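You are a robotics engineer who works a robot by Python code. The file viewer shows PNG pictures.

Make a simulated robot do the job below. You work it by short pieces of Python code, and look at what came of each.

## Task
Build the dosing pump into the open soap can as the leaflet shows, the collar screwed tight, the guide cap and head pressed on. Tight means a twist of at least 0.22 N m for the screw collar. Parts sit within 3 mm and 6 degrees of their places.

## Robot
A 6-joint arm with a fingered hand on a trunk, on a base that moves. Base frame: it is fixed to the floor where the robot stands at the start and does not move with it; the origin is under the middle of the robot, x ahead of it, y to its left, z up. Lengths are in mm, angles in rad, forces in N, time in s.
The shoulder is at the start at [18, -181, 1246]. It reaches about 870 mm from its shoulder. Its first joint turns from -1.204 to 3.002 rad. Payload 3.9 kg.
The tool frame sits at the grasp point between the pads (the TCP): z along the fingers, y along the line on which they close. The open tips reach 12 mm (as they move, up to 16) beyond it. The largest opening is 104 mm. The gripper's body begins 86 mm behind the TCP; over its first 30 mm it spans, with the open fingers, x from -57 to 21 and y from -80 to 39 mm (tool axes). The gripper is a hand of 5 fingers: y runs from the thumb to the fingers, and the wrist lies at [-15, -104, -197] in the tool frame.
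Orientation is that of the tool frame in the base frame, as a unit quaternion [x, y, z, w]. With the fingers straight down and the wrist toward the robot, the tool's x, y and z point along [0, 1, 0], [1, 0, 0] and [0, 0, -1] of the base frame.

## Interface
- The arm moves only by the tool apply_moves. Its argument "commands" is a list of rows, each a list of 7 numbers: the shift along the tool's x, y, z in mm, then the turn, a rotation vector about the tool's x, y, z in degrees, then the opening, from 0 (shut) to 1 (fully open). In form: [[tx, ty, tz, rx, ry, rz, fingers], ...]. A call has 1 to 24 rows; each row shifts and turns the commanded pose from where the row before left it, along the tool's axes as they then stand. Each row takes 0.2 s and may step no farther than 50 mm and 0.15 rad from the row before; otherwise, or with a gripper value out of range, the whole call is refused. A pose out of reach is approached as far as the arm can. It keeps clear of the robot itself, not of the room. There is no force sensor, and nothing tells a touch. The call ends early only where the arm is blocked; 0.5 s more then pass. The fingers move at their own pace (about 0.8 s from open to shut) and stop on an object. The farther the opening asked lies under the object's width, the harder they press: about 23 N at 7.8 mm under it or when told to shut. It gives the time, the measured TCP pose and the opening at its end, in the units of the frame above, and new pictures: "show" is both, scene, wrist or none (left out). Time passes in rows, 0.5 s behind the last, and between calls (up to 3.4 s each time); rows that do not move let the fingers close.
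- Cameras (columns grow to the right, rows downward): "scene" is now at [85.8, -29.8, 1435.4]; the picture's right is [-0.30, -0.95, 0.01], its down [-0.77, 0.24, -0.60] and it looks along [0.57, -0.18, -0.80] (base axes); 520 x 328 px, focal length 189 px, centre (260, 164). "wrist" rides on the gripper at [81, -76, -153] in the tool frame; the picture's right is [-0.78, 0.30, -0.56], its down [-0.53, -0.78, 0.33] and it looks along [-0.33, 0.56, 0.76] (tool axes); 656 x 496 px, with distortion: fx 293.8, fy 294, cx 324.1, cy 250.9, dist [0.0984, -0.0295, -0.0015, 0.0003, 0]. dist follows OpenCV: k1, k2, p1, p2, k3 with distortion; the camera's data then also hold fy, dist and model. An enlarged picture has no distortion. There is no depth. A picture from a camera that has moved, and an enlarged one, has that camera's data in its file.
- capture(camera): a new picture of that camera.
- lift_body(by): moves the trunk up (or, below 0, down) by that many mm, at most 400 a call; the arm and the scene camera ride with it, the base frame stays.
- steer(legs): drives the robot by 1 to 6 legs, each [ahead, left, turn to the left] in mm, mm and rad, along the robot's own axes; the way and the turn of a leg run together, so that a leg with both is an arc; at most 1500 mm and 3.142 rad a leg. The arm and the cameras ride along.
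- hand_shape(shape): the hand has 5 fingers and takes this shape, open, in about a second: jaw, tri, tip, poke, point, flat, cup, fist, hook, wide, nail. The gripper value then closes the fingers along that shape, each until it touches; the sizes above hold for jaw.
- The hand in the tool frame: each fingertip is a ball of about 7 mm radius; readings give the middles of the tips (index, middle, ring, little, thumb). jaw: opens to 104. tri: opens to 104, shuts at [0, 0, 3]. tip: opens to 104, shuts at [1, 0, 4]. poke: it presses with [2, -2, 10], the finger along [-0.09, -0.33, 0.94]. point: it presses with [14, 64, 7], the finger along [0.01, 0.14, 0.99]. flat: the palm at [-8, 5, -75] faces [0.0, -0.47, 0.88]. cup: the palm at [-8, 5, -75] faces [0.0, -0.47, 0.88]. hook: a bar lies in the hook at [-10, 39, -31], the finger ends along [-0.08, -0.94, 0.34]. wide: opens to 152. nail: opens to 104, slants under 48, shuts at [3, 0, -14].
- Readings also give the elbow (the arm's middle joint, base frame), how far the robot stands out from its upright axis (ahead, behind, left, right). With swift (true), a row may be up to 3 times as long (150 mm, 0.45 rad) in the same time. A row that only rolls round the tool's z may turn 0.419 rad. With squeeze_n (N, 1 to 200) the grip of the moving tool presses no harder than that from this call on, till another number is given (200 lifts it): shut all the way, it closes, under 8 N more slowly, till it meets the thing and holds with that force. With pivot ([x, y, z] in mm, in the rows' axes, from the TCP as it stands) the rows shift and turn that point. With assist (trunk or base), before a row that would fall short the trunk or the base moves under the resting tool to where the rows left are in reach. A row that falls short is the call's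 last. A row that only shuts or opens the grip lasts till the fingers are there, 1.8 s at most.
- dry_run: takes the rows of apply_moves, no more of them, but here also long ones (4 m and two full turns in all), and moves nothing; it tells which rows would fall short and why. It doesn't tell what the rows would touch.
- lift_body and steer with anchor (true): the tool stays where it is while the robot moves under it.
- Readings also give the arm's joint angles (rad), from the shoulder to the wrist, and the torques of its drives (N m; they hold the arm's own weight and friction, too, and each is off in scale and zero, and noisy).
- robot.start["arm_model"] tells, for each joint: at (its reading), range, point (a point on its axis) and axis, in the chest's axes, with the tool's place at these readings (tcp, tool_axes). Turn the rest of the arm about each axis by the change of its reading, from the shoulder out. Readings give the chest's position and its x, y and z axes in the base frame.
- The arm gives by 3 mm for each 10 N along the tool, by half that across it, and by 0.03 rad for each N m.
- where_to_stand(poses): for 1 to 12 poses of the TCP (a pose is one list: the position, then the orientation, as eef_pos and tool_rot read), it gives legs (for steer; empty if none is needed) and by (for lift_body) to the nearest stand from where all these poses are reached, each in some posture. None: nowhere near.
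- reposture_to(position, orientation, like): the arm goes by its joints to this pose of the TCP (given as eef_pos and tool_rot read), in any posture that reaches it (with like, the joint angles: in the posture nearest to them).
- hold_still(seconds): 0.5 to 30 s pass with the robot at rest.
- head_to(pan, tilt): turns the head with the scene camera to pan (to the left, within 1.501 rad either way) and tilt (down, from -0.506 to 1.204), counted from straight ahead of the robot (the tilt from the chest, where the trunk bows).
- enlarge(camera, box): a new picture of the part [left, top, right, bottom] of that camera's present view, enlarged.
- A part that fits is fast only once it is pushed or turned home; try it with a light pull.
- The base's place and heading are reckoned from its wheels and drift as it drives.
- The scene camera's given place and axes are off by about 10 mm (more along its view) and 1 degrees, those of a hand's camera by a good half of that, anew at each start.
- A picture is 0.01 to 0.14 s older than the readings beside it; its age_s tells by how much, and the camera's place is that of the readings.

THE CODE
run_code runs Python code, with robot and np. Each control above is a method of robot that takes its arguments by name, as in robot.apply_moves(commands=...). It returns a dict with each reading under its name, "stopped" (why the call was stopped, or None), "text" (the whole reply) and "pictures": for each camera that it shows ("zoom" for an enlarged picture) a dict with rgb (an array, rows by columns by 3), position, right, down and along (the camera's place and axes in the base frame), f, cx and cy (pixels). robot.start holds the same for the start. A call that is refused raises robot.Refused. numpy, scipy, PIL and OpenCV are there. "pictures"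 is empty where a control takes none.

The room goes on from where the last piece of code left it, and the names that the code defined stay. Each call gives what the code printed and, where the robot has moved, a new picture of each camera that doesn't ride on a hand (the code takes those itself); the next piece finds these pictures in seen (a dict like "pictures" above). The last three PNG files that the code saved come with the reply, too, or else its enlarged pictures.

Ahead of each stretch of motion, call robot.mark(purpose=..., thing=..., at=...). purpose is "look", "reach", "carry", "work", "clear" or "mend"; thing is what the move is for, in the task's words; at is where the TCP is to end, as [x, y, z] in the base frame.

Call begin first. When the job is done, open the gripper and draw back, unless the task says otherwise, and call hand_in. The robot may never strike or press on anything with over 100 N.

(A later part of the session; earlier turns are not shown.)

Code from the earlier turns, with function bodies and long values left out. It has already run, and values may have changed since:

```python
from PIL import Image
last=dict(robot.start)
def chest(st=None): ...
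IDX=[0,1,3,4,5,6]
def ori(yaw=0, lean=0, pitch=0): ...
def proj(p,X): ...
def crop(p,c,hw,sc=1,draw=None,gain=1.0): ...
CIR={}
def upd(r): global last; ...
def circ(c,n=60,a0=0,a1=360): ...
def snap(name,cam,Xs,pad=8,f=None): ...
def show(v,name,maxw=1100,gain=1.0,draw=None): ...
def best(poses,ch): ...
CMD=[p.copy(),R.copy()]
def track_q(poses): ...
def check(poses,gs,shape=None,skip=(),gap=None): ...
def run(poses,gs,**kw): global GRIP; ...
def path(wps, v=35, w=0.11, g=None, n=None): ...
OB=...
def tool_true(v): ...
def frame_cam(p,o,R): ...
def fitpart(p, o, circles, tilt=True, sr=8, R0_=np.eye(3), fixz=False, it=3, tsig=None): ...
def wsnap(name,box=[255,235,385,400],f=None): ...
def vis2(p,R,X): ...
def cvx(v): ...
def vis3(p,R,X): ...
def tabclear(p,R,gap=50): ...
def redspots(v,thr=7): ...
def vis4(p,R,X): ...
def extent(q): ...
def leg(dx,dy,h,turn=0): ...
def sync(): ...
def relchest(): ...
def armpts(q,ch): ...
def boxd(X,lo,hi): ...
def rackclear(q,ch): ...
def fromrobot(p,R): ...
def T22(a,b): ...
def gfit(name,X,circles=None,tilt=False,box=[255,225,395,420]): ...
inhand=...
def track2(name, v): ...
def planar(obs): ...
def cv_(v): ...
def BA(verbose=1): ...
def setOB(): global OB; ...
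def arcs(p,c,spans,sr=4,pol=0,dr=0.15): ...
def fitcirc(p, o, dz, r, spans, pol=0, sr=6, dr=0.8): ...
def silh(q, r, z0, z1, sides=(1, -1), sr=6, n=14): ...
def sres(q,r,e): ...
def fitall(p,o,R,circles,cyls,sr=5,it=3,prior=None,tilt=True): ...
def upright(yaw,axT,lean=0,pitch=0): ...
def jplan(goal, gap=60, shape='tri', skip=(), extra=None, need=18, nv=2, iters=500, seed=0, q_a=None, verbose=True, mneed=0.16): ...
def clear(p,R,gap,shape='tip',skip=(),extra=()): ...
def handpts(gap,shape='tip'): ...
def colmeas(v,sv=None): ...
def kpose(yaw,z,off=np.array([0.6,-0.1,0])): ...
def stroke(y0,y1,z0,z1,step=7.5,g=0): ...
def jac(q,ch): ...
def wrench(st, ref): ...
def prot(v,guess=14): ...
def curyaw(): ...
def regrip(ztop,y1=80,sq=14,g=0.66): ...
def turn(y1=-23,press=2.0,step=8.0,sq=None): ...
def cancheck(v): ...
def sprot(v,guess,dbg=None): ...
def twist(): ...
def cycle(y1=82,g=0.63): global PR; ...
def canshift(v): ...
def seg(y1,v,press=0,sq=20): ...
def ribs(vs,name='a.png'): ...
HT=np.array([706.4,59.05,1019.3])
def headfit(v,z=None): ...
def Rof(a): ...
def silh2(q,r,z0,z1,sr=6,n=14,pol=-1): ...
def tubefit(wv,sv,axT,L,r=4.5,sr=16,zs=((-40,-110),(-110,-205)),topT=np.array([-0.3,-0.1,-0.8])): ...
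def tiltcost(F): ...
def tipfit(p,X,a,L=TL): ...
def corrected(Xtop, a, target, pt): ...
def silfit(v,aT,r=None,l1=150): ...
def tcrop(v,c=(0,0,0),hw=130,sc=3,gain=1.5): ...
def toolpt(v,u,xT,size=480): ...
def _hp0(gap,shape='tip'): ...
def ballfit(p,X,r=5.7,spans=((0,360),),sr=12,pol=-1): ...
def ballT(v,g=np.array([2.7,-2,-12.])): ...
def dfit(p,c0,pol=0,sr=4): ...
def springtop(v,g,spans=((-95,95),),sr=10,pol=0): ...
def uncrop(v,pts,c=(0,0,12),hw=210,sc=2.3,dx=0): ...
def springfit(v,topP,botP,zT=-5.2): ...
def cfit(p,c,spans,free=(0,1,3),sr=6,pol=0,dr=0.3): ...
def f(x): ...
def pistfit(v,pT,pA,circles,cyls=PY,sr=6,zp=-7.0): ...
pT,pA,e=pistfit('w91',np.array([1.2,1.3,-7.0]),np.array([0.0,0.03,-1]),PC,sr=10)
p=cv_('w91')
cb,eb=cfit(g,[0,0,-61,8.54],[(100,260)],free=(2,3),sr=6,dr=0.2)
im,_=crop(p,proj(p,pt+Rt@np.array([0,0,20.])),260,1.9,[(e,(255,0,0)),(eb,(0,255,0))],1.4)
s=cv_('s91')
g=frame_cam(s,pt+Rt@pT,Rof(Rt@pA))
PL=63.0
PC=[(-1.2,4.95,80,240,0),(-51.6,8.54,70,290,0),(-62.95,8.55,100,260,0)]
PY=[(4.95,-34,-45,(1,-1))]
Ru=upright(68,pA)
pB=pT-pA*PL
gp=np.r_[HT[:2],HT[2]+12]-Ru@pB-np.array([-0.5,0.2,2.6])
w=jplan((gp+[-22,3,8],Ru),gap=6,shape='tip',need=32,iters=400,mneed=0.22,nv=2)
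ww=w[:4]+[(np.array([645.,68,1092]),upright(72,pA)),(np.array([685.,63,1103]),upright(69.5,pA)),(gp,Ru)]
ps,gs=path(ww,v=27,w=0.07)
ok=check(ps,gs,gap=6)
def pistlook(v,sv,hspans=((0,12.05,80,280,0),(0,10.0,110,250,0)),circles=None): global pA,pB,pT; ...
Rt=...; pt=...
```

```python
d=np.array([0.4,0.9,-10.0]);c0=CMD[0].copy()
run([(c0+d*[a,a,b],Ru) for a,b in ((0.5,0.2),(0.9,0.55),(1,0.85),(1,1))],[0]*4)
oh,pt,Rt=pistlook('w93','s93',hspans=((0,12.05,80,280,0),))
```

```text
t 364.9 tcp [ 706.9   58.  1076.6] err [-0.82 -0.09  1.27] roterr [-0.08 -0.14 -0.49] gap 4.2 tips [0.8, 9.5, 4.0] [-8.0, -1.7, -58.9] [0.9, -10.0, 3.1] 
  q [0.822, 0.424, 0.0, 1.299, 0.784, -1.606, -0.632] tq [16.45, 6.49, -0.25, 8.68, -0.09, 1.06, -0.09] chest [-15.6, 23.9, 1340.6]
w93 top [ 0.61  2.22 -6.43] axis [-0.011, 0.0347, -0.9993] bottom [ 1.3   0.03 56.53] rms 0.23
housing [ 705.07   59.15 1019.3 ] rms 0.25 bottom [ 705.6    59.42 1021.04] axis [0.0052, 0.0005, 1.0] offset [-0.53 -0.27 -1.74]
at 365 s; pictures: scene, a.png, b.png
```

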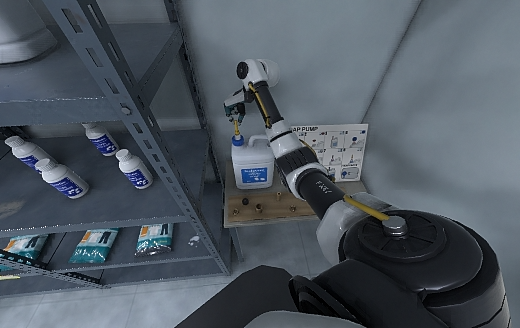

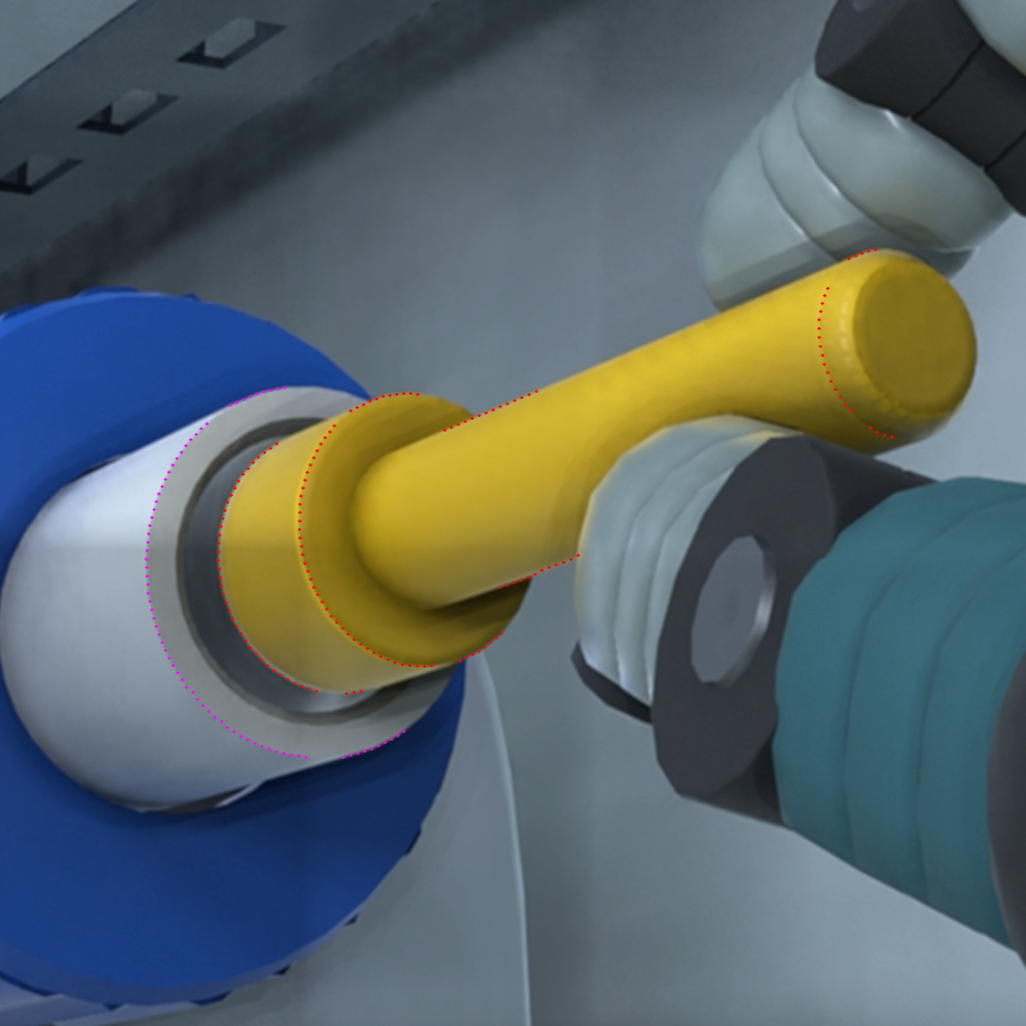

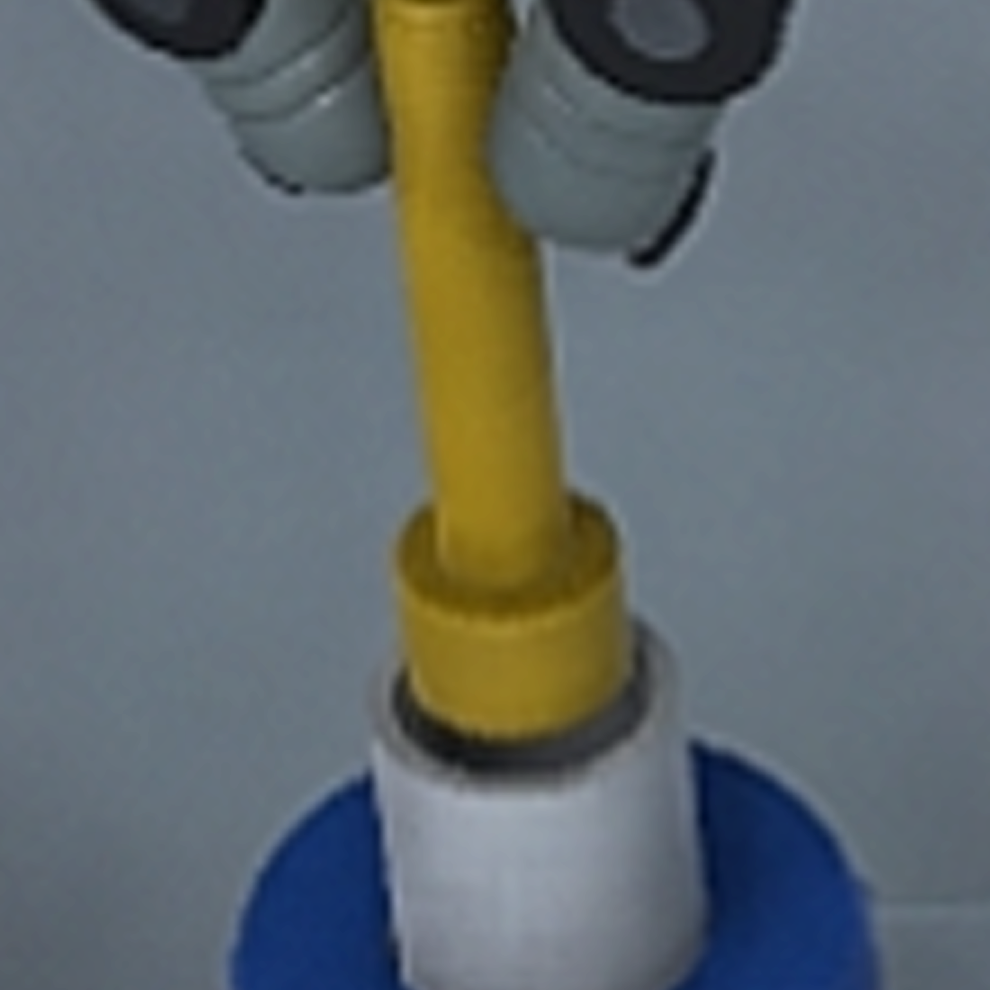

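```python
c0=CMD[0].copy()
run([(c0+[-0.4,-0.15,z],Ru) for z in (-0.8,-2.2,-3.8,-6,-9,-13,-18,-23,-27.5,-31,-32.5)],[0]*11)
p=wsnap('w94',[195,240,385,405]);pt,Rt=tool_true('w94')
Image.fromarray(np.hstack([tcrop(v,(0,0,20),260,1.85,1.3) for v in ('w93','w94')])).save('a.png');print(pt+Rt@pT)
```

```text
t 367.5 tcp [ 705.6   58.1 1045.5] err [-1.72  0.16  2.67] roterr [-0.08 -0.14 -0.49] gap 4.3 tips [0.8, 9.5, 4.0] [-8.0, -1.7, -58.9] [0.9, -10.0, 3.1] 
  q [0.777, 0.419, 0.0, 1.272, 0.784, -1.543, -0.667] tq [16.03, 7.18, -0.05, 8.89, -0.07, 0.86, -0.06] chest [-15.7, 23.9, 1340.6]
[ 705.08   57.7  1050.99]
at 368 s; pictures: scene, a.png
```

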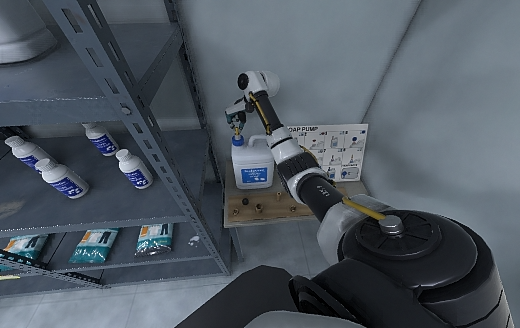

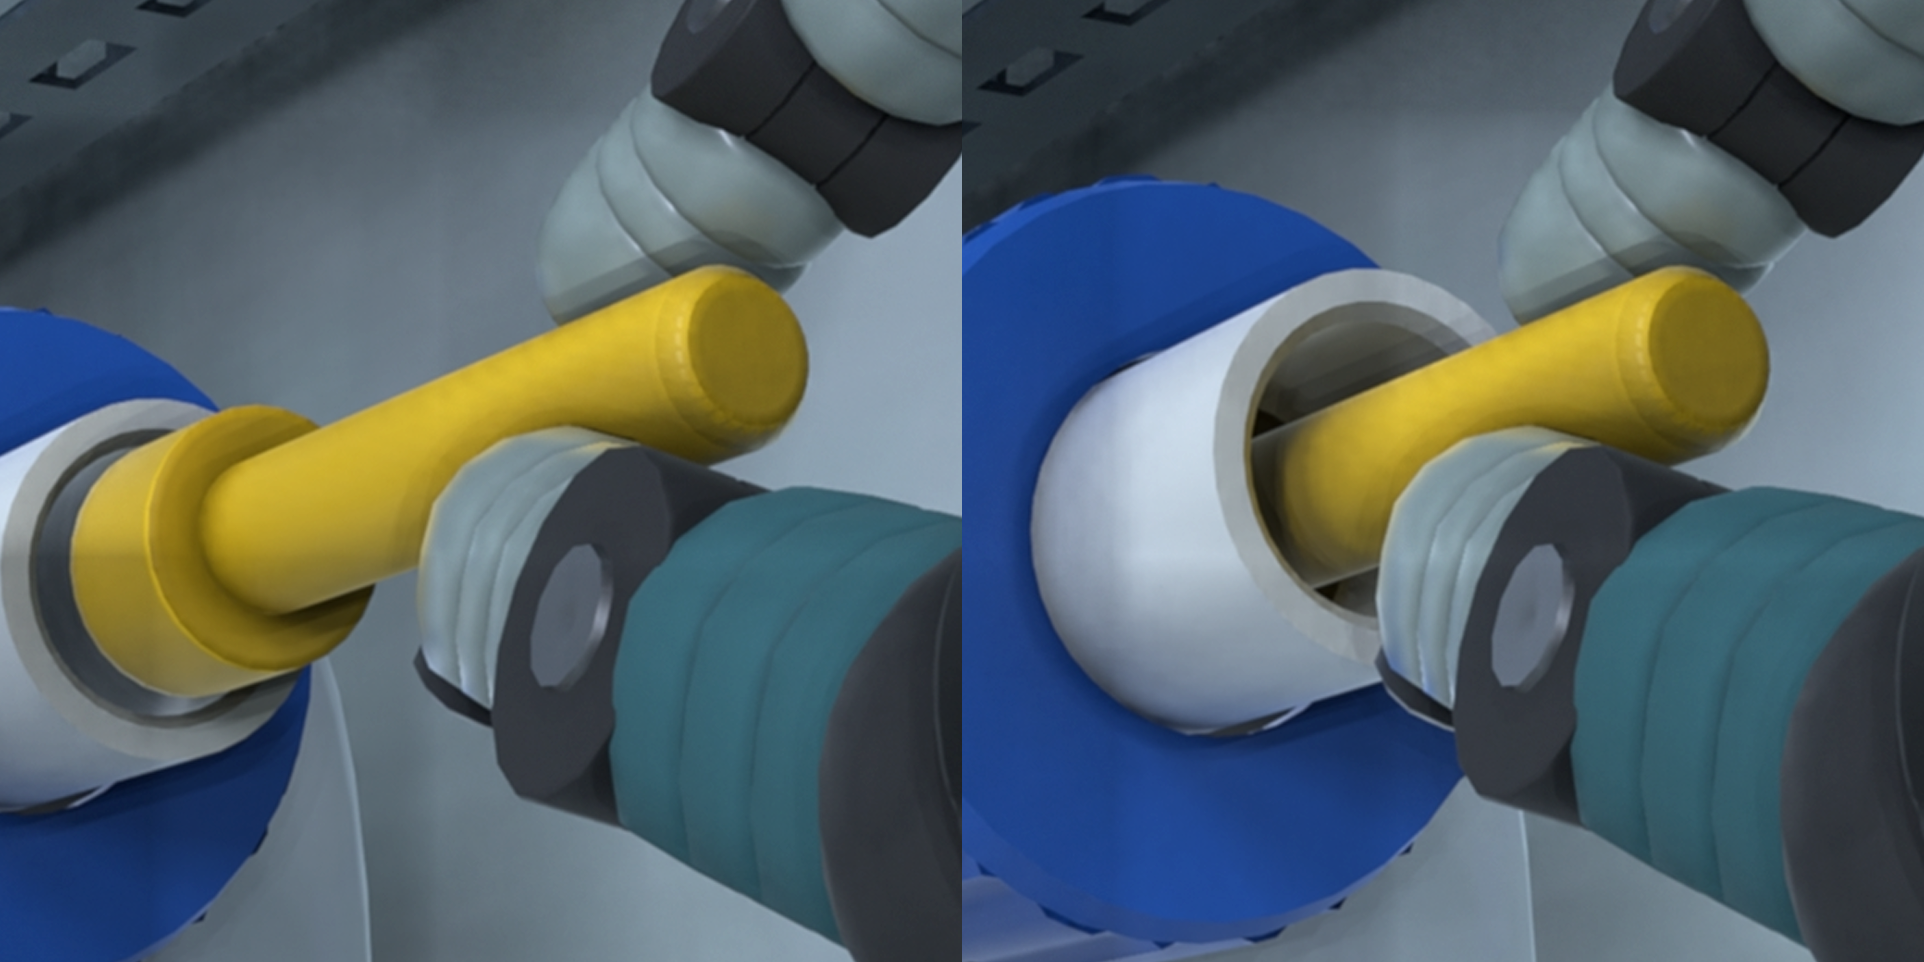

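```python
c1=CMD[0]+[0,0,-0.7]
robot.mark(purpose='clear',thing='piston',at=list(c1+[0,0,35]))
run([(c1,Ru)]*3+[(c1+[0,0,z],Ru) for z in (6,18,30,37)],[0.1,0.2,0.33,0.45,0.55,0.65,0.7])
HELD=np.zeros((0,4))
p=wsnap('w95',[195,240,385,405]);pt,Rt=tool_true('w95')
oh,_,eh,rms=fitpart(p,HT,[(0,12.05,50,310,0)],tilt=False,sr=7,fixz=True);print(oh,rms)
show('w95','a.png',gain=1.3,draw=[(eh,(255,0,255)),(proj(p,circ(np.r_[oh[:2],1049,4.95],20)),(255,0,0))])
snap('s95','scene',[HT+[0,0,90],HT-[0,0,50]],12);s=cv_('s95');Image.fromarray(crop(s,proj(s,HT+[0,0,10]),55,9,[],1.3)[0]).save('b.png')
```

```text
t 370.5 tcp [ 705.7   56.8 1082.7] err [-1.62 -1.14  3.57] roterr [-0.08 -0.14 -0.49] gap 72.4 tips [-0.2, 42.6, 3.9] [-8.8, -3.0, -46.6] [0.1, -44.9, 3.1] 
  q [0.827, 0.426, 0.0, 1.304, 0.785, -1.614, -0.627] tq [16.36, 6.92, -0.27, 8.45, -0.01, 0.81, -0.11] chest [-15.7, 24.0, 1340.6]
[ 705.88   59.97 1019.3 ] 0.5091023647680327
w95 scale 0.975177304964539
at 371 s; pictures: scene, a.png, b.png
```

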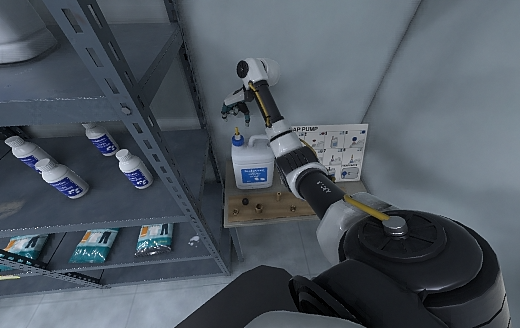

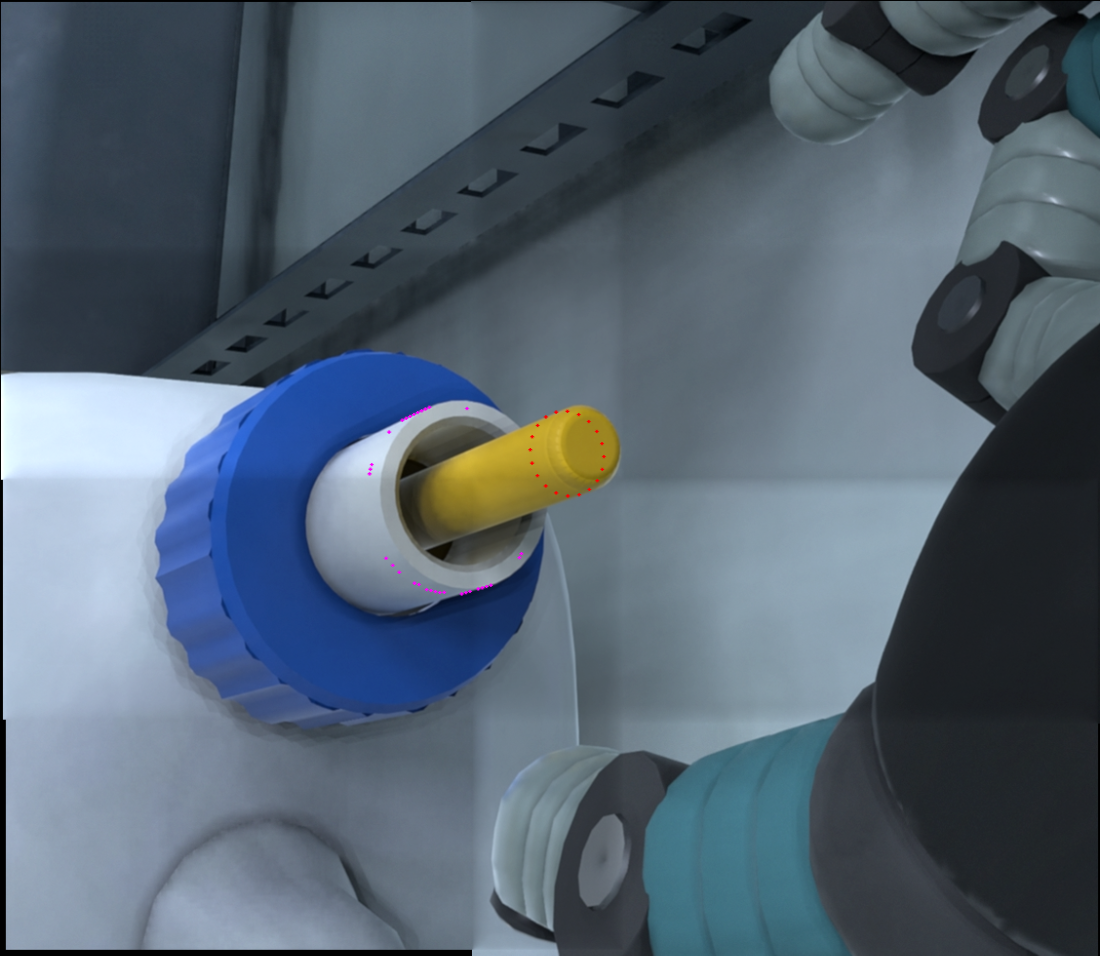

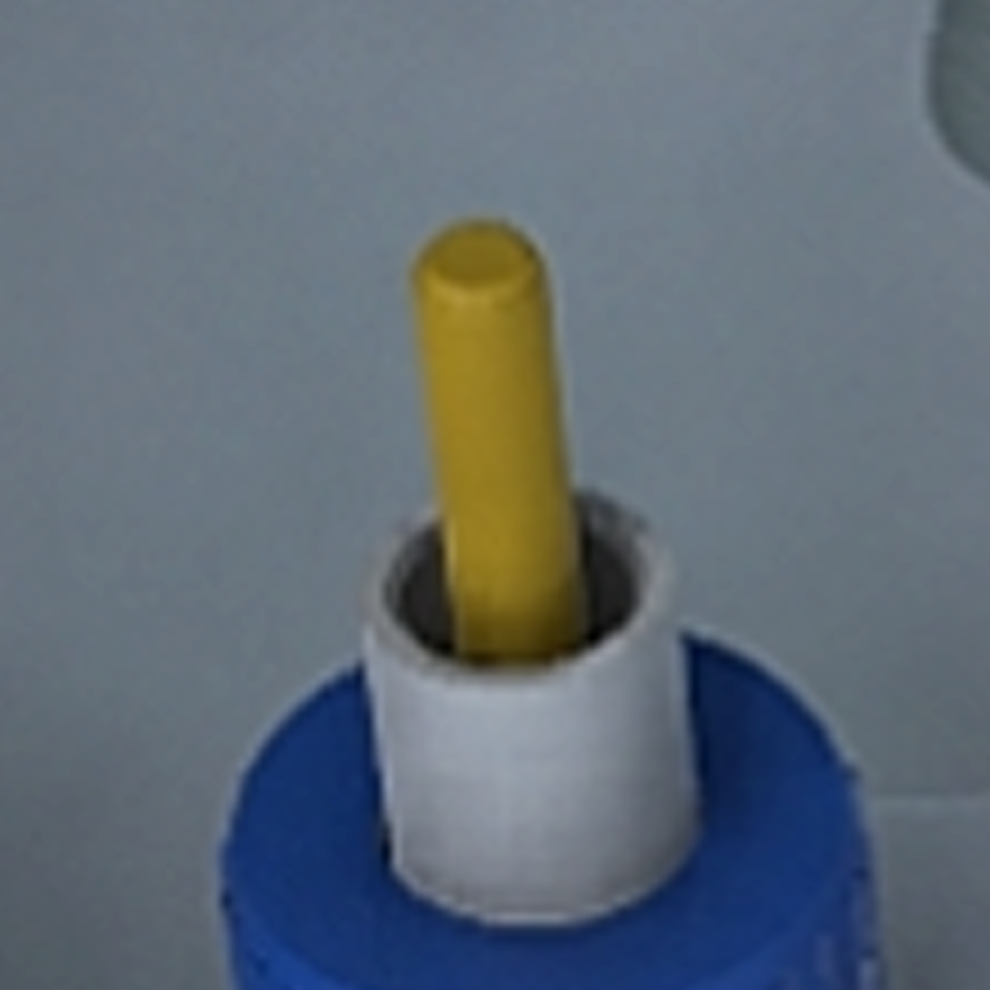

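```python
oh,_,eh,rms=fitpart(p,np.array([707.2,60.2,1019.3]),[(0,12.05,50,130,0),(0,12.05,230,310,0),(0,12.05,140,220,0),(0,10,110,250,-0)],tilt=False,sr=3,fixz=True);print(oh,rms)
cs,e=cfit(p,np.r_[oh[:2],1049,4.95],[(80,280)],free=(0,1),sr=7,dr=0.1)
d=cs[:3]-p['position'];d/=np.linalg.norm(d);t=(oh[:2]-cs[:2])@d[:2]/(d[:2]@d[:2]);print('stem chamfer over housing axis',cs[:3]+t*d-oh)
Image.fromarray(crop(p,proj(p,HT+[0,0,12]),170,3,[(e,(255,0,0)),(eh,(255,0,255))],1.3)[0]).save('a.png')
OB['hous']=[(HT[0],HT[1],12.1,1020),(HT[0],HT[1],25,996),(HT[0],HT[1],5,1051)]
cp=CIR['cap_i'];print(cp,CIR['cap_o']);ch=chest(last);SHAPE='tri'
for yaw in range(30,101,10):
    R=ori(yaw);m,Q=best([(np.r_[cp[:2],z],R) for z in (722,780,830)],ch);print(yaw,m,Q[0][IDX],'%.0f %s'%clear(np.r_[cp[:2],722],R,58,'tri',skip=('cap',)))
```

```text
code46:24: RuntimeWarning: divide by zero encountered in scalar divide
  for d in (np.arange(-dr,dr+1e-6,max(0.5/k.mean(),1e-3)) if dr else [0]):
code46:27: RuntimeWarning: invalid value encountered in divide
  o=bst[1];A=np.c_[nr,k/k.mean()]
[ 707.71   60.73 1019.3 ] 0.5399217479255689
[ 708.04   60.8  1049.      4.95] rms 0.29 26
stem chamfer over housing axis [ 0.02 -0.06 30.23]
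[563.33  48.99 723.13   5.24] [563.51  49.14 722.83  14.88]
30 [0.2  0.16 0.17] [ 0.16  0.11  1.18  0.13 -0.69 -0.04] 13 hh
40 [0.25 0.22 0.23] [ 0.17  0.15  1.18  0.34 -0.73 -0.32] 9 hh
50 [0.29 0.29 0.3 ] [ 0.2   0.19  1.16  0.53 -0.79 -0.58] 7 hh
60 [0.33 0.36 0.38] [ 0.25  0.22  1.11  0.69 -0.87 -0.82] 8 hh
70 [0.36 0.39 0.43] [ 0.31  0.25  1.04  0.81 -0.96 -1.04] 11 hh
80 [0.38 0.41 0.45] [ 0.38  0.27  0.92  0.89 -1.05 -1.26] 15 hh
90 [0.31 0.42 0.46] [ 0.49  0.27  0.76  0.93 -1.13 -1.49] 13 can
100 [-0.04  0.42  0.46] [ 0.69  0.27  0.41  0.94 -1.16 -1.78] -5 can
at 371 s; pictures: a.png
```

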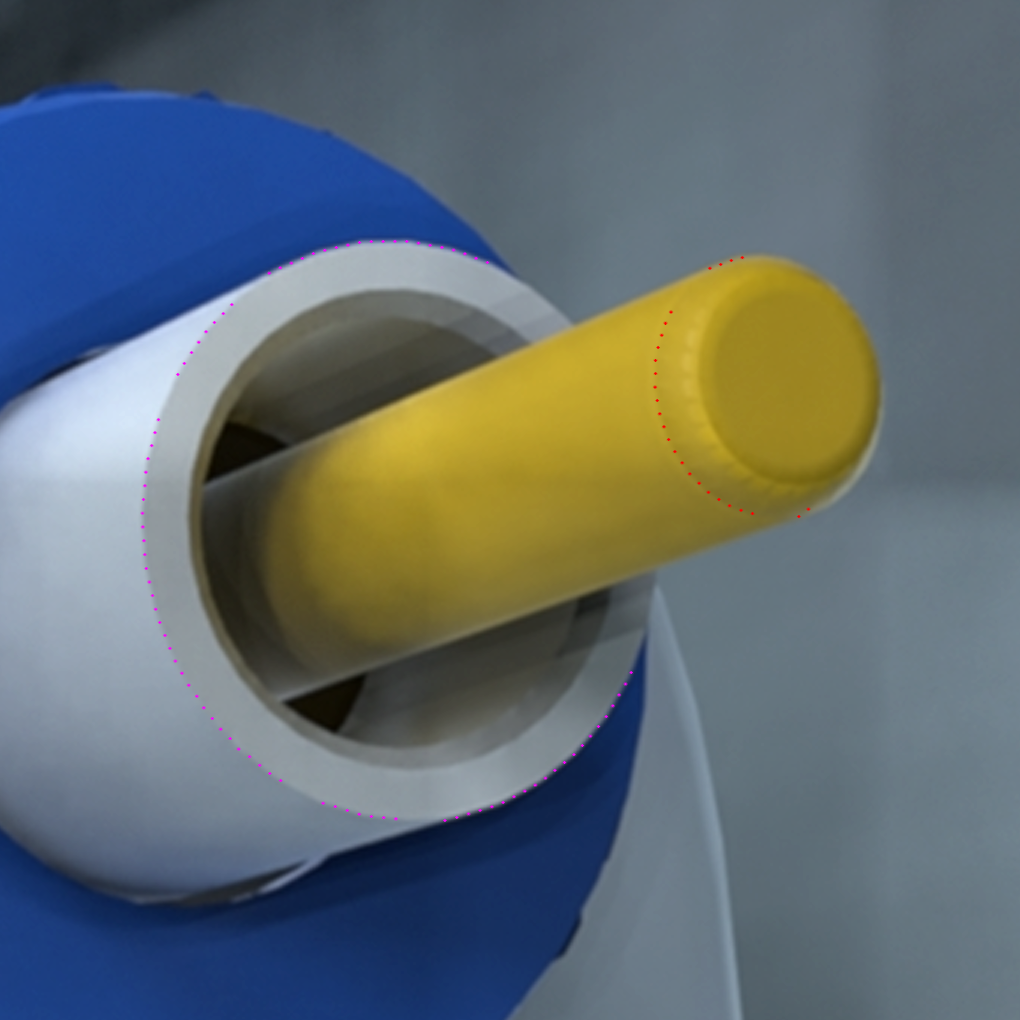

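```python
robot.mark(purpose='reach',thing='guide cap',at=[cp[0],cp[1],722])
upd(robot.hand_shape(shape='tri'));GRIP=1.0;SHAPE='tri'
Rg=ori(76)
ww=[(np.array([660.,60,1078]),ori(69)),(np.array([605.,60,1035]),ori(70)),(np.array([560.,58,955]),ori(72)),(np.array([548.,53,860]),ori(74)),(np.array([557.,50,800]),ori(75.5)),(np.r_[cp[:2],772],Rg)]
ps,gs=path(ww,v=33,w=0.10,g=[0.85,0.7,0.6,0.56,0.56,0.56]);ok=check(ps,gs);print([round(clear(a_,b,104*g,'tri')[0]) for (a_,b),g in zip(ps,gs)]);Q,_=track_q(ps);print(np.abs(np.diff(Q,axis=0)).max(1))
if ok and min(clear(a_,b,104*g,'tri')[0] for (a_,b),g in zip(ps,gs))>15:
    run(ps,gs);p=wsnap('w96',[205,235,385,410])
    show('w96','a.png',gain=2,draw=[(proj(p,circ(cp,24)),(255,0,0)),(proj(p,circ(CIR['cap_o'],40)),(255,0,0))])
```

```text
rows 14 maxstep 35.9 mm 0.017 rad ikerr 0.0 margin 0.31 dq 0.13 clear 15.1 can @13 qend [ 0.27  0.29  1.24  0.82 -1.13 -1.01]
dry: every row is in reach
[46, 42, 48, 52, 52, 49, 50, 34, 30, 30, 27, 22, 18, 15]
[0.11 0.13 0.12 0.1  0.09 0.07 0.06 0.07 0.08 0.12 0.13 0.1  0.06]
t 374.8 tcp [562.3  47.4 774.6] err [-1.03 -1.59  2.6 ] roterr [-0.34  0.04 -0.14] gap 58.0 tips [7.9, 36.0, 4.1] [-8.7, 36.0, 4.3] [0.2, -37.0, 3.1] 
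  q [0.26, 0.288, 0.0, 1.274, 0.798, -1.148, -0.984] tq [11.05, 5.77, -0.05, 9.13, -0.14, 0.61, -0.1] chest [-16.2, 23.7, 1340.1]
w96 scale 1
at 375 s; pictures: scene, a.png
```

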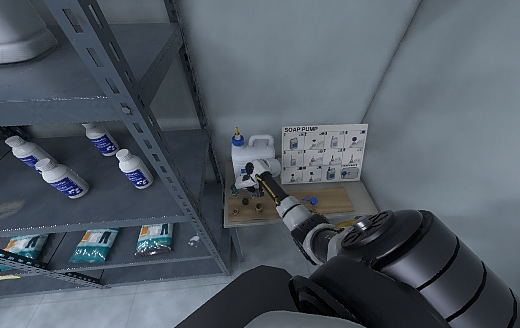

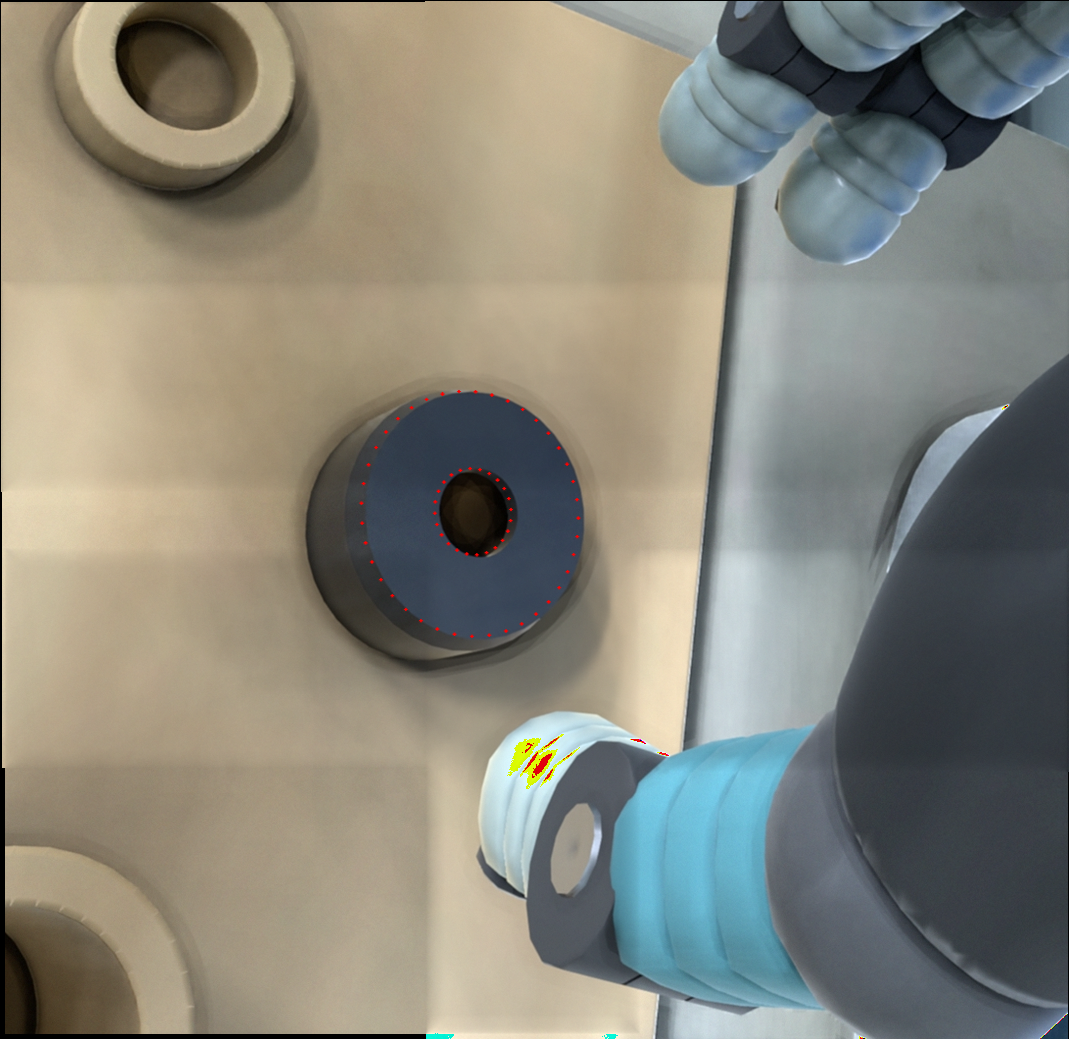

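```python
c_i,e1=cfit(p,np.r_[cp[:2]+[0.6,0],723.1,5.24],[(-180,180)],sr=3,dr=0.1)
c_t,e2=cfit(p,np.r_[c_i[:3],14.8],[(-70,70),(110,250)],sr=2,dr=0.2)
c_c,e3=cfit(p,np.r_[c_t[:2],721,16.2],[(110,250)],free=(2,3),sr=4,dr=0.2)
c_b,e4=cfit(p,np.r_[c_t[:2],707.4,16.2],[(100,260)],free=(2,3),sr=4,dr=0.2,pol=1)
Image.fromarray(crop(p,proj(p,c_t[:3]-[0,0,6]),170,3,[(e1,(255,0,0)),(e2,(255,255,0)),(e3,(0,255,0)),(e4,(255,0,255))],2.2)[0]).save('a.png')
```

```text
[564.11  49.02 723.1    5.37] rms 0.20 59
[564.09  49.01 723.1   15.01] rms 0.18 142
[564.09  49.01 719.28  16.01] rms 0.21 75
[564.09  49.01 707.29  16.1 ] rms 0.17 66
at 375 s; pictures: a.png
```

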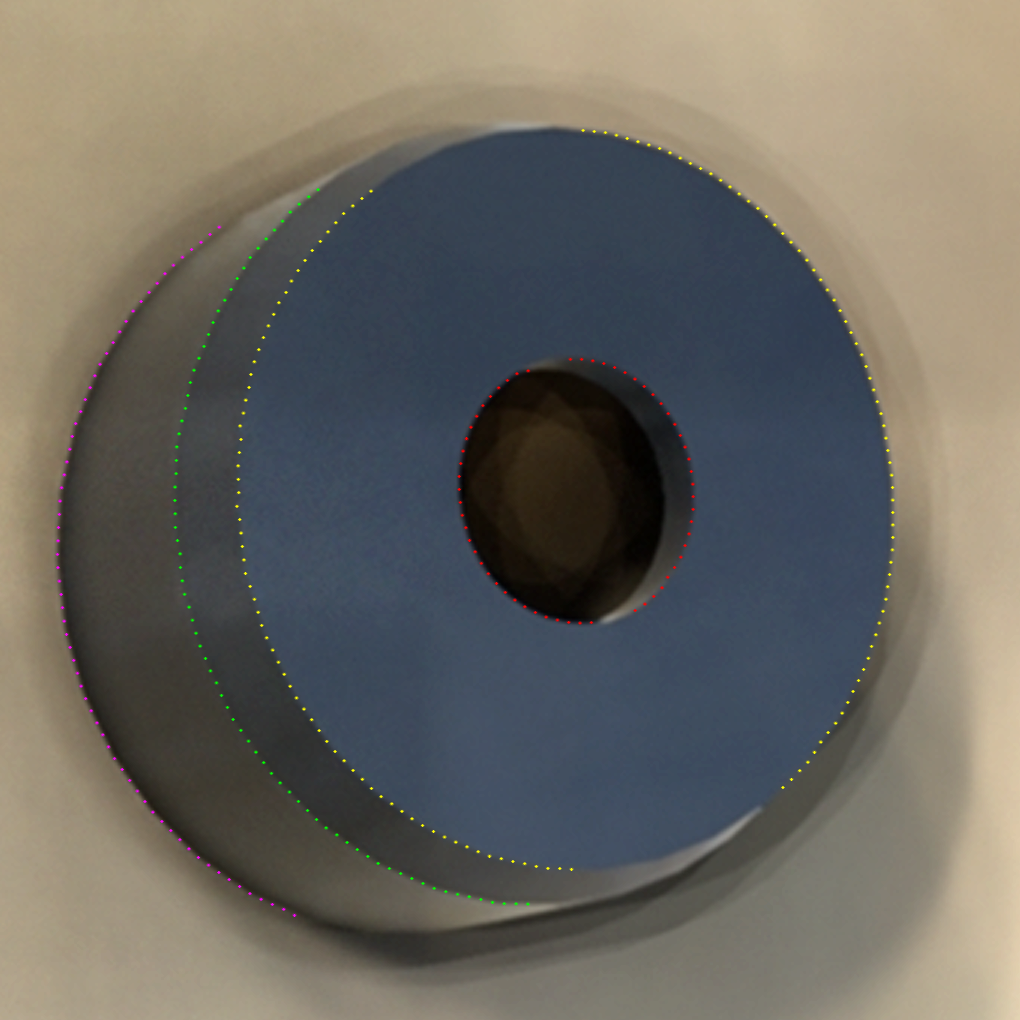

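```python
GCs=[(0,5.37,-180,180,0),(0,15.01,-10,60,0),(0,15.01,115,215,0),(-3.8,16.03,120,205,0),(-15.8,16.1,115,195,0)]
pt,Rt=tool_true('w96');Xc=np.r_[c_t[:3]];gT=np.array([-0.3,-0.2,-1.4])
d=Xc-Rt@gT-pt;print(d,pt);pg=CMD[0]+d
ps,gs=path([(np.r_[pg[:2],pg[2]+25],Rg),(pg,Rg)],v=7.5,g=[0.54,0.5])
if check(ps,gs,skip=('cap',)):
    run(ps,gs);p=wsnap('w97',[225,235,395,410]);pt,Rt=tool_true('w97')
    gT,gR,e=inhand(p,'w97',Rt.T@(Xc-pt),GCs,tilt=False);print(pt,pt+Rt@gT)
    show('w97','a.png',gain=1.8,draw=[(e,(255,255,0))])
```

```text
[  0.85   1.93 -53.9 ] [562.99  47.33 775.6 ]
rows 10 maxstep 7.0 mm 0.000 rad ikerr 0.0 margin 0.37 dq 0.05 clear 14.3 can @5 qend [ 0.37  0.26  0.94  0.86 -1.   -1.19]
dry: every row is in reach
t 377.0 tcp [563.7  51.  720.9] err [-0.48  0.07  2.8 ] roterr [-0.33  0.16 -0.14] gap 52.3 tips [9.1, 33.8, 4.2] [-8.9, 33.2, 4.1] [-0.2, -34.2, 2.4] 
  q [0.346, 0.251, 0.0, 0.991, 0.834, -1.014, -1.154] tq [12.5, 5.65, -0.31, 7.84, -0.11, 0.56, -0.17] chest [-16.2, 23.7, 1340.1]
in tool [-0.21 -0.12 -0.88] axis in tool [ 0. -0. -1.] rms 0.24
[562.84  49.89 721.09] [563.02  49.73 721.97]
w97 scale 1
at 377 s; pictures: scene, a.png
```

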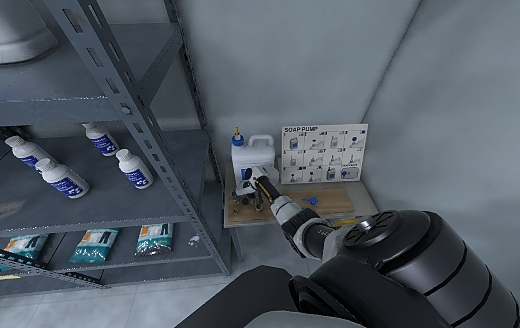

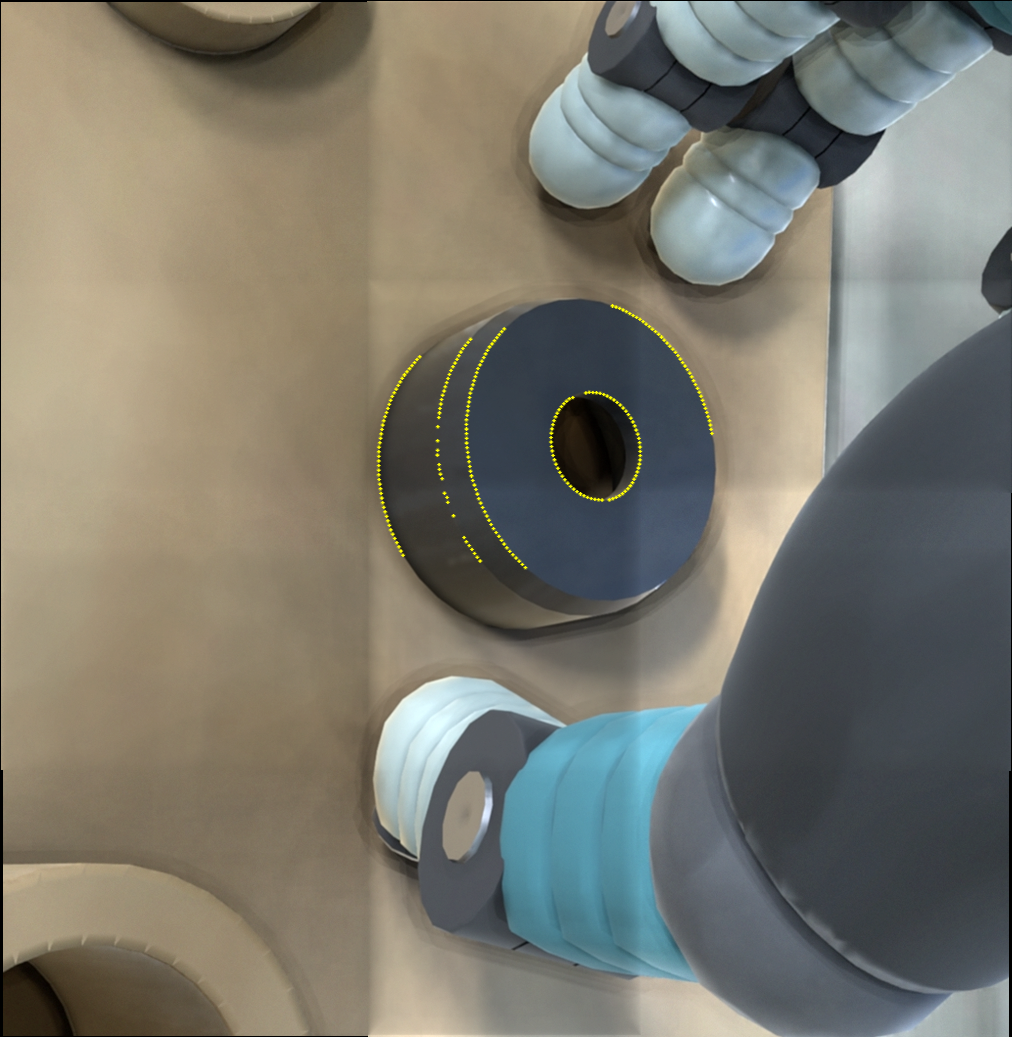

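```python
pg=CMD[0]+[0,0,-0.9]
run([(pg,Rg)]*3,[0.42,0,0],squeeze_n=10)
p=wsnap('w98',[225,235,395,410]);gT,gR,e=inhand(p,'w98',np.array([-0.2,0,-1.7]),GCs,tilt=True)
robot.mark(purpose='carry',thing='guide cap',at=[HT[0],HT[1],1021])
P0=CMD[0].copy();ps,gs=path([(P0+[-2,0,24],Rg)],v=8);run(ps,gs)
p=wsnap('w99',[225,235,395,410]);gT,gR,e=inhand(p,'w99',gT,GCs,tilt=True)
Image.fromarray(np.hstack([tcrop(v,(0,0,5),240,2,1.8) for v in ('w98','w99')])).save('a.png')
```

```text
t 379.4 tcp [563.   48.7 721. ] err [-1.18 -2.23  3.8 ] roterr [-0.34  0.04 -0.14] gap 25.4 tips [9.4, 18.4, 3.6] [-9.9, 18.6, 3.9] [0.4, -19.8, 2.4] 
  q [0.346, 0.251, 0.0, 0.986, 0.834, -1.012, -1.155] tq [12.1, 5.94, -0.03, 8.02, 0.0, 0.45, -0.15] chest [-16.3, 23.7, 1340.1]
in tool [-0.06  1.97 -2.28] axis in tool [ 0.02  0.01 -1.  ] rms 0.23
t 381.5 tcp [560.9  49.3 742.3] err [-1.28 -1.63  1.1 ] roterr [-0.34  0.04 -0.14] gap 24.5 tips [9.4, 18.4, 3.6] [-9.9, 18.6, 3.9] [0.4, -19.8, 2.4] 
  q [0.298, 0.264, 0.0, 1.127, 0.808, -1.073, -1.072] tq [12.12, 6.56, -0.25, 8.16, 0.01, 0.62, -0.18] chest [-16.3, 23.6, 1340.1]
in tool [-0.16  2.07 -2.19] axis in tool [ 0.01  0.   -1.  ] rms 0.34
at 382 s; pictures: scene, a.png
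```

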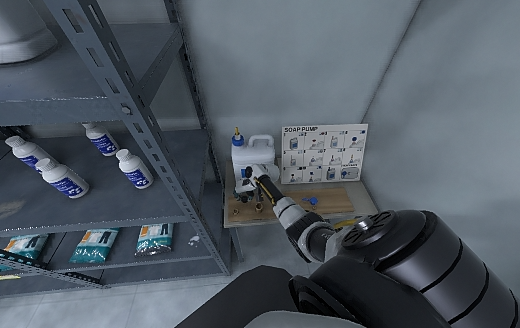

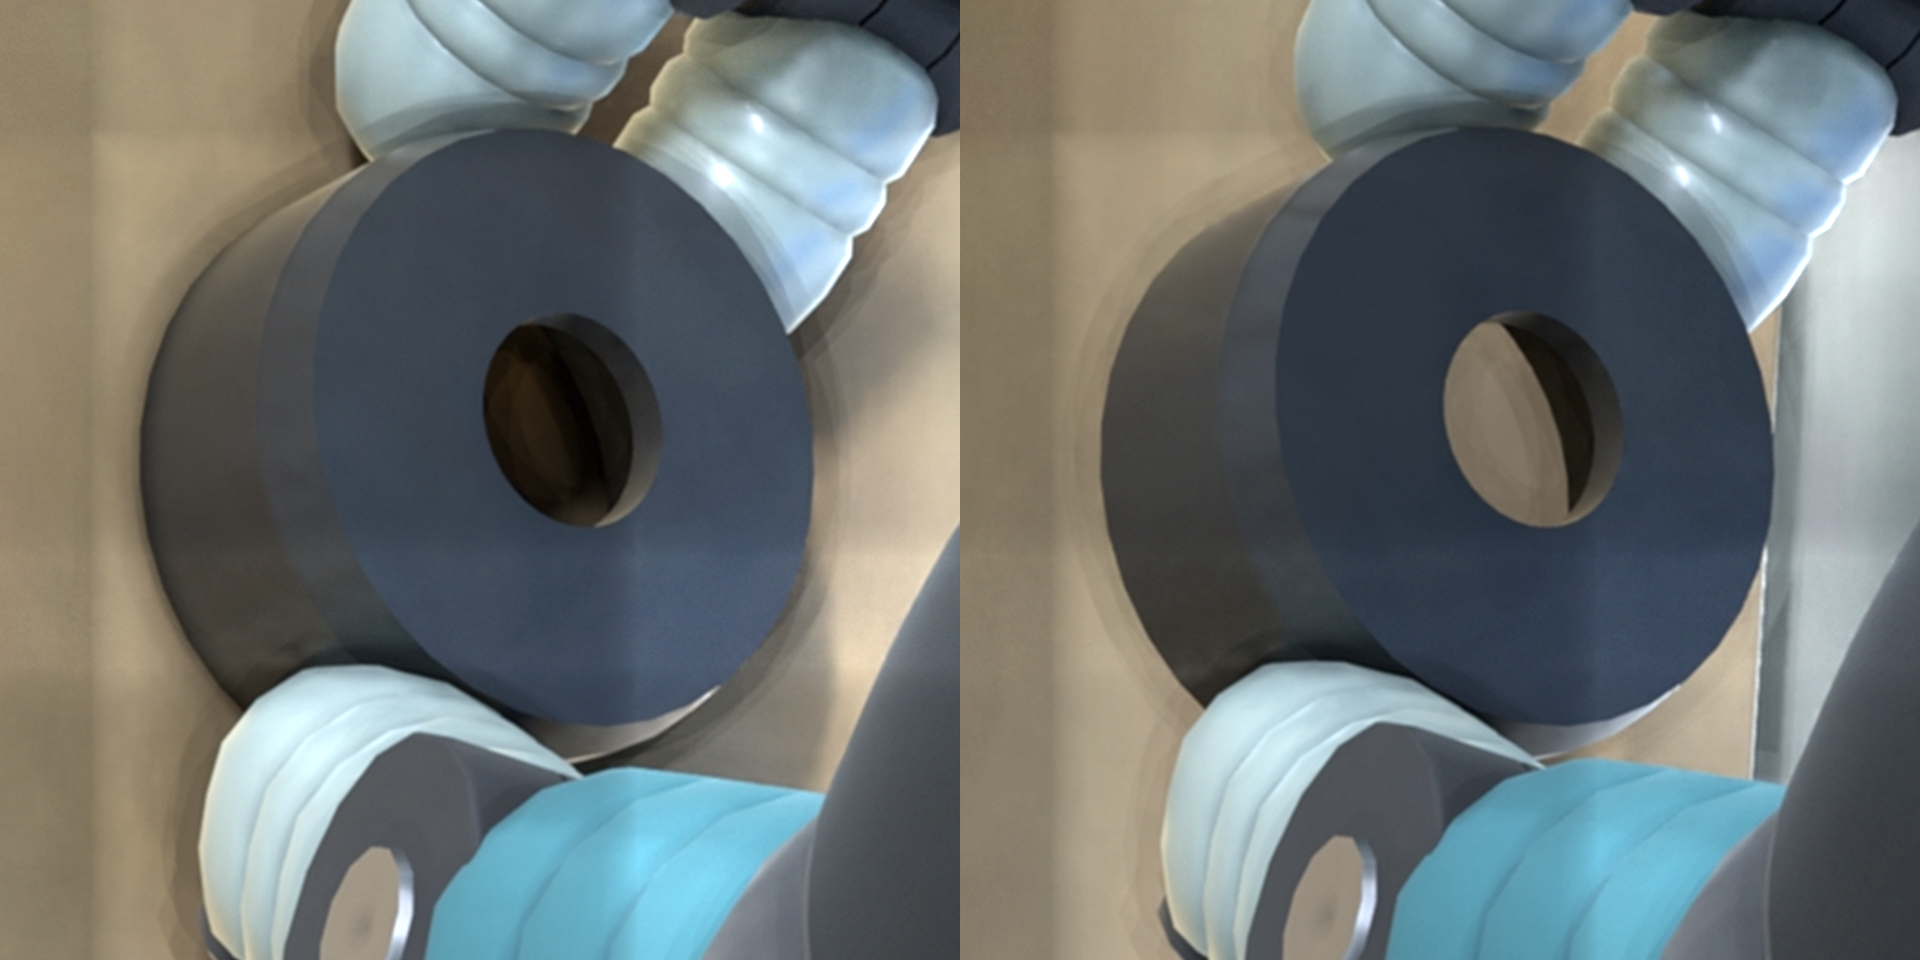

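```python
OB.pop('cap',None);gA=gR[:,2].copy();print(gA)
t=np.radians(np.arange(0,360,45));HELD=np.c_[11*np.cos(t),2+11*np.sin(t),0*t+8.6,0*t+5]
Ru=upright(70,gA);gg=np.r_[HT[:2],1051+12+15.8]-Ru@gT-np.array([-1.0,0.0,2.4])
ww=[(np.array([552.,52,800]),ori(75.5)),(np.array([546.,55,870]),ori(74)),(np.array([558.,58,960]),ori(72.5)),(np.array([603.,60,1045]),ori(71)),(np.array([662.,59,1086]),upright(70,gA)),(gg,Ru)]
ps,gs=path(ww,v=28,w=0.07);ok=check(ps,gs,gap=25);print([round(clear(a_,b,25,'tri')[0]) for a_,b in ps])
def stemfit(p,spans=((80,280),),z=1049.5,sr=7): return cfit(p,np.r_[HT[:2],z,4.95],list(spans),free=(0,1),sr=sr,dr=0.1)
if ok:
    run(ps,gs);p=wsnap('w100',[205,235,395,410]);pt,Rt=tool_true('w100');gT,gR,e=inhand(p,'w100',gT,GCs,tilt=True)
    oh,_,eh,rms=fitpart(p,HT,[(0,12.05,70,130,0),(0,12.05,230,290,0),(0,12.05,140,220,0),(0,10,120,240,0)],tilt=False,sr=10,fixz=True);print('housing',oh,rms,'cap',pt+Rt@gT,Rt@gR[:,2])
    Image.fromarray(crop(p,proj(p,pt-[0,0,22]),330,1.6,[(e,(255,255,0)),(eh,(255,0,255))],1.4)[0]).save('a.png')
    snap('s100','scene',[HT+[0,0,90],HT-[0,0,50]],12);s=cv_('s100');Image.fromarray(crop(s,proj(s,HT+[0,0,30]),55,9,[],1.3)[0]).save('b.png')
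```

```text
[ 0.01  0.   -1.  ]
rows 18 maxstep 30.3 mm 0.010 rad ikerr 0.0 margin 0.30 dq 0.13 clear 10.6 hous @17 qend [ 0.87  0.42  1.2   0.79 -1.63 -0.7 ]
dry: every row is in reach
[18, 22, 25, 29, 31, 32, 33, 36, 51, 56, 60, 59, 59, 52, 36, 21, 14, 11]
t 385.7 tcp [ 706.7   56.  1075.5] err [ 0.19 -1.17  1.29] roterr [-0.13  0.2  -0.15] gap 24.5 tips [9.4, 18.4, 3.6] [-9.9, 18.6, 3.9] [0.4, -19.8, 2.4] 
  q [0.871, 0.415, 0.0, 1.223, 0.778, -1.648, -0.684] tq [16.64, 5.87, -0.05, 8.68, -0.12, 0.96, -0.1] chest [-15.7, 23.0, 1338.8]
in tool [-0.32  2.23 -2.1 ] axis in tool [ 0.01  0.   -1.  ] rms 0.37
housing [ 706.9    60.87 1019.3 ] 2.6307584721512747 cap [ 706.94   58.22 1078.97] [0.01 0.01 1.  ]
at 386 s; pictures: scene, a.png, b.png
```

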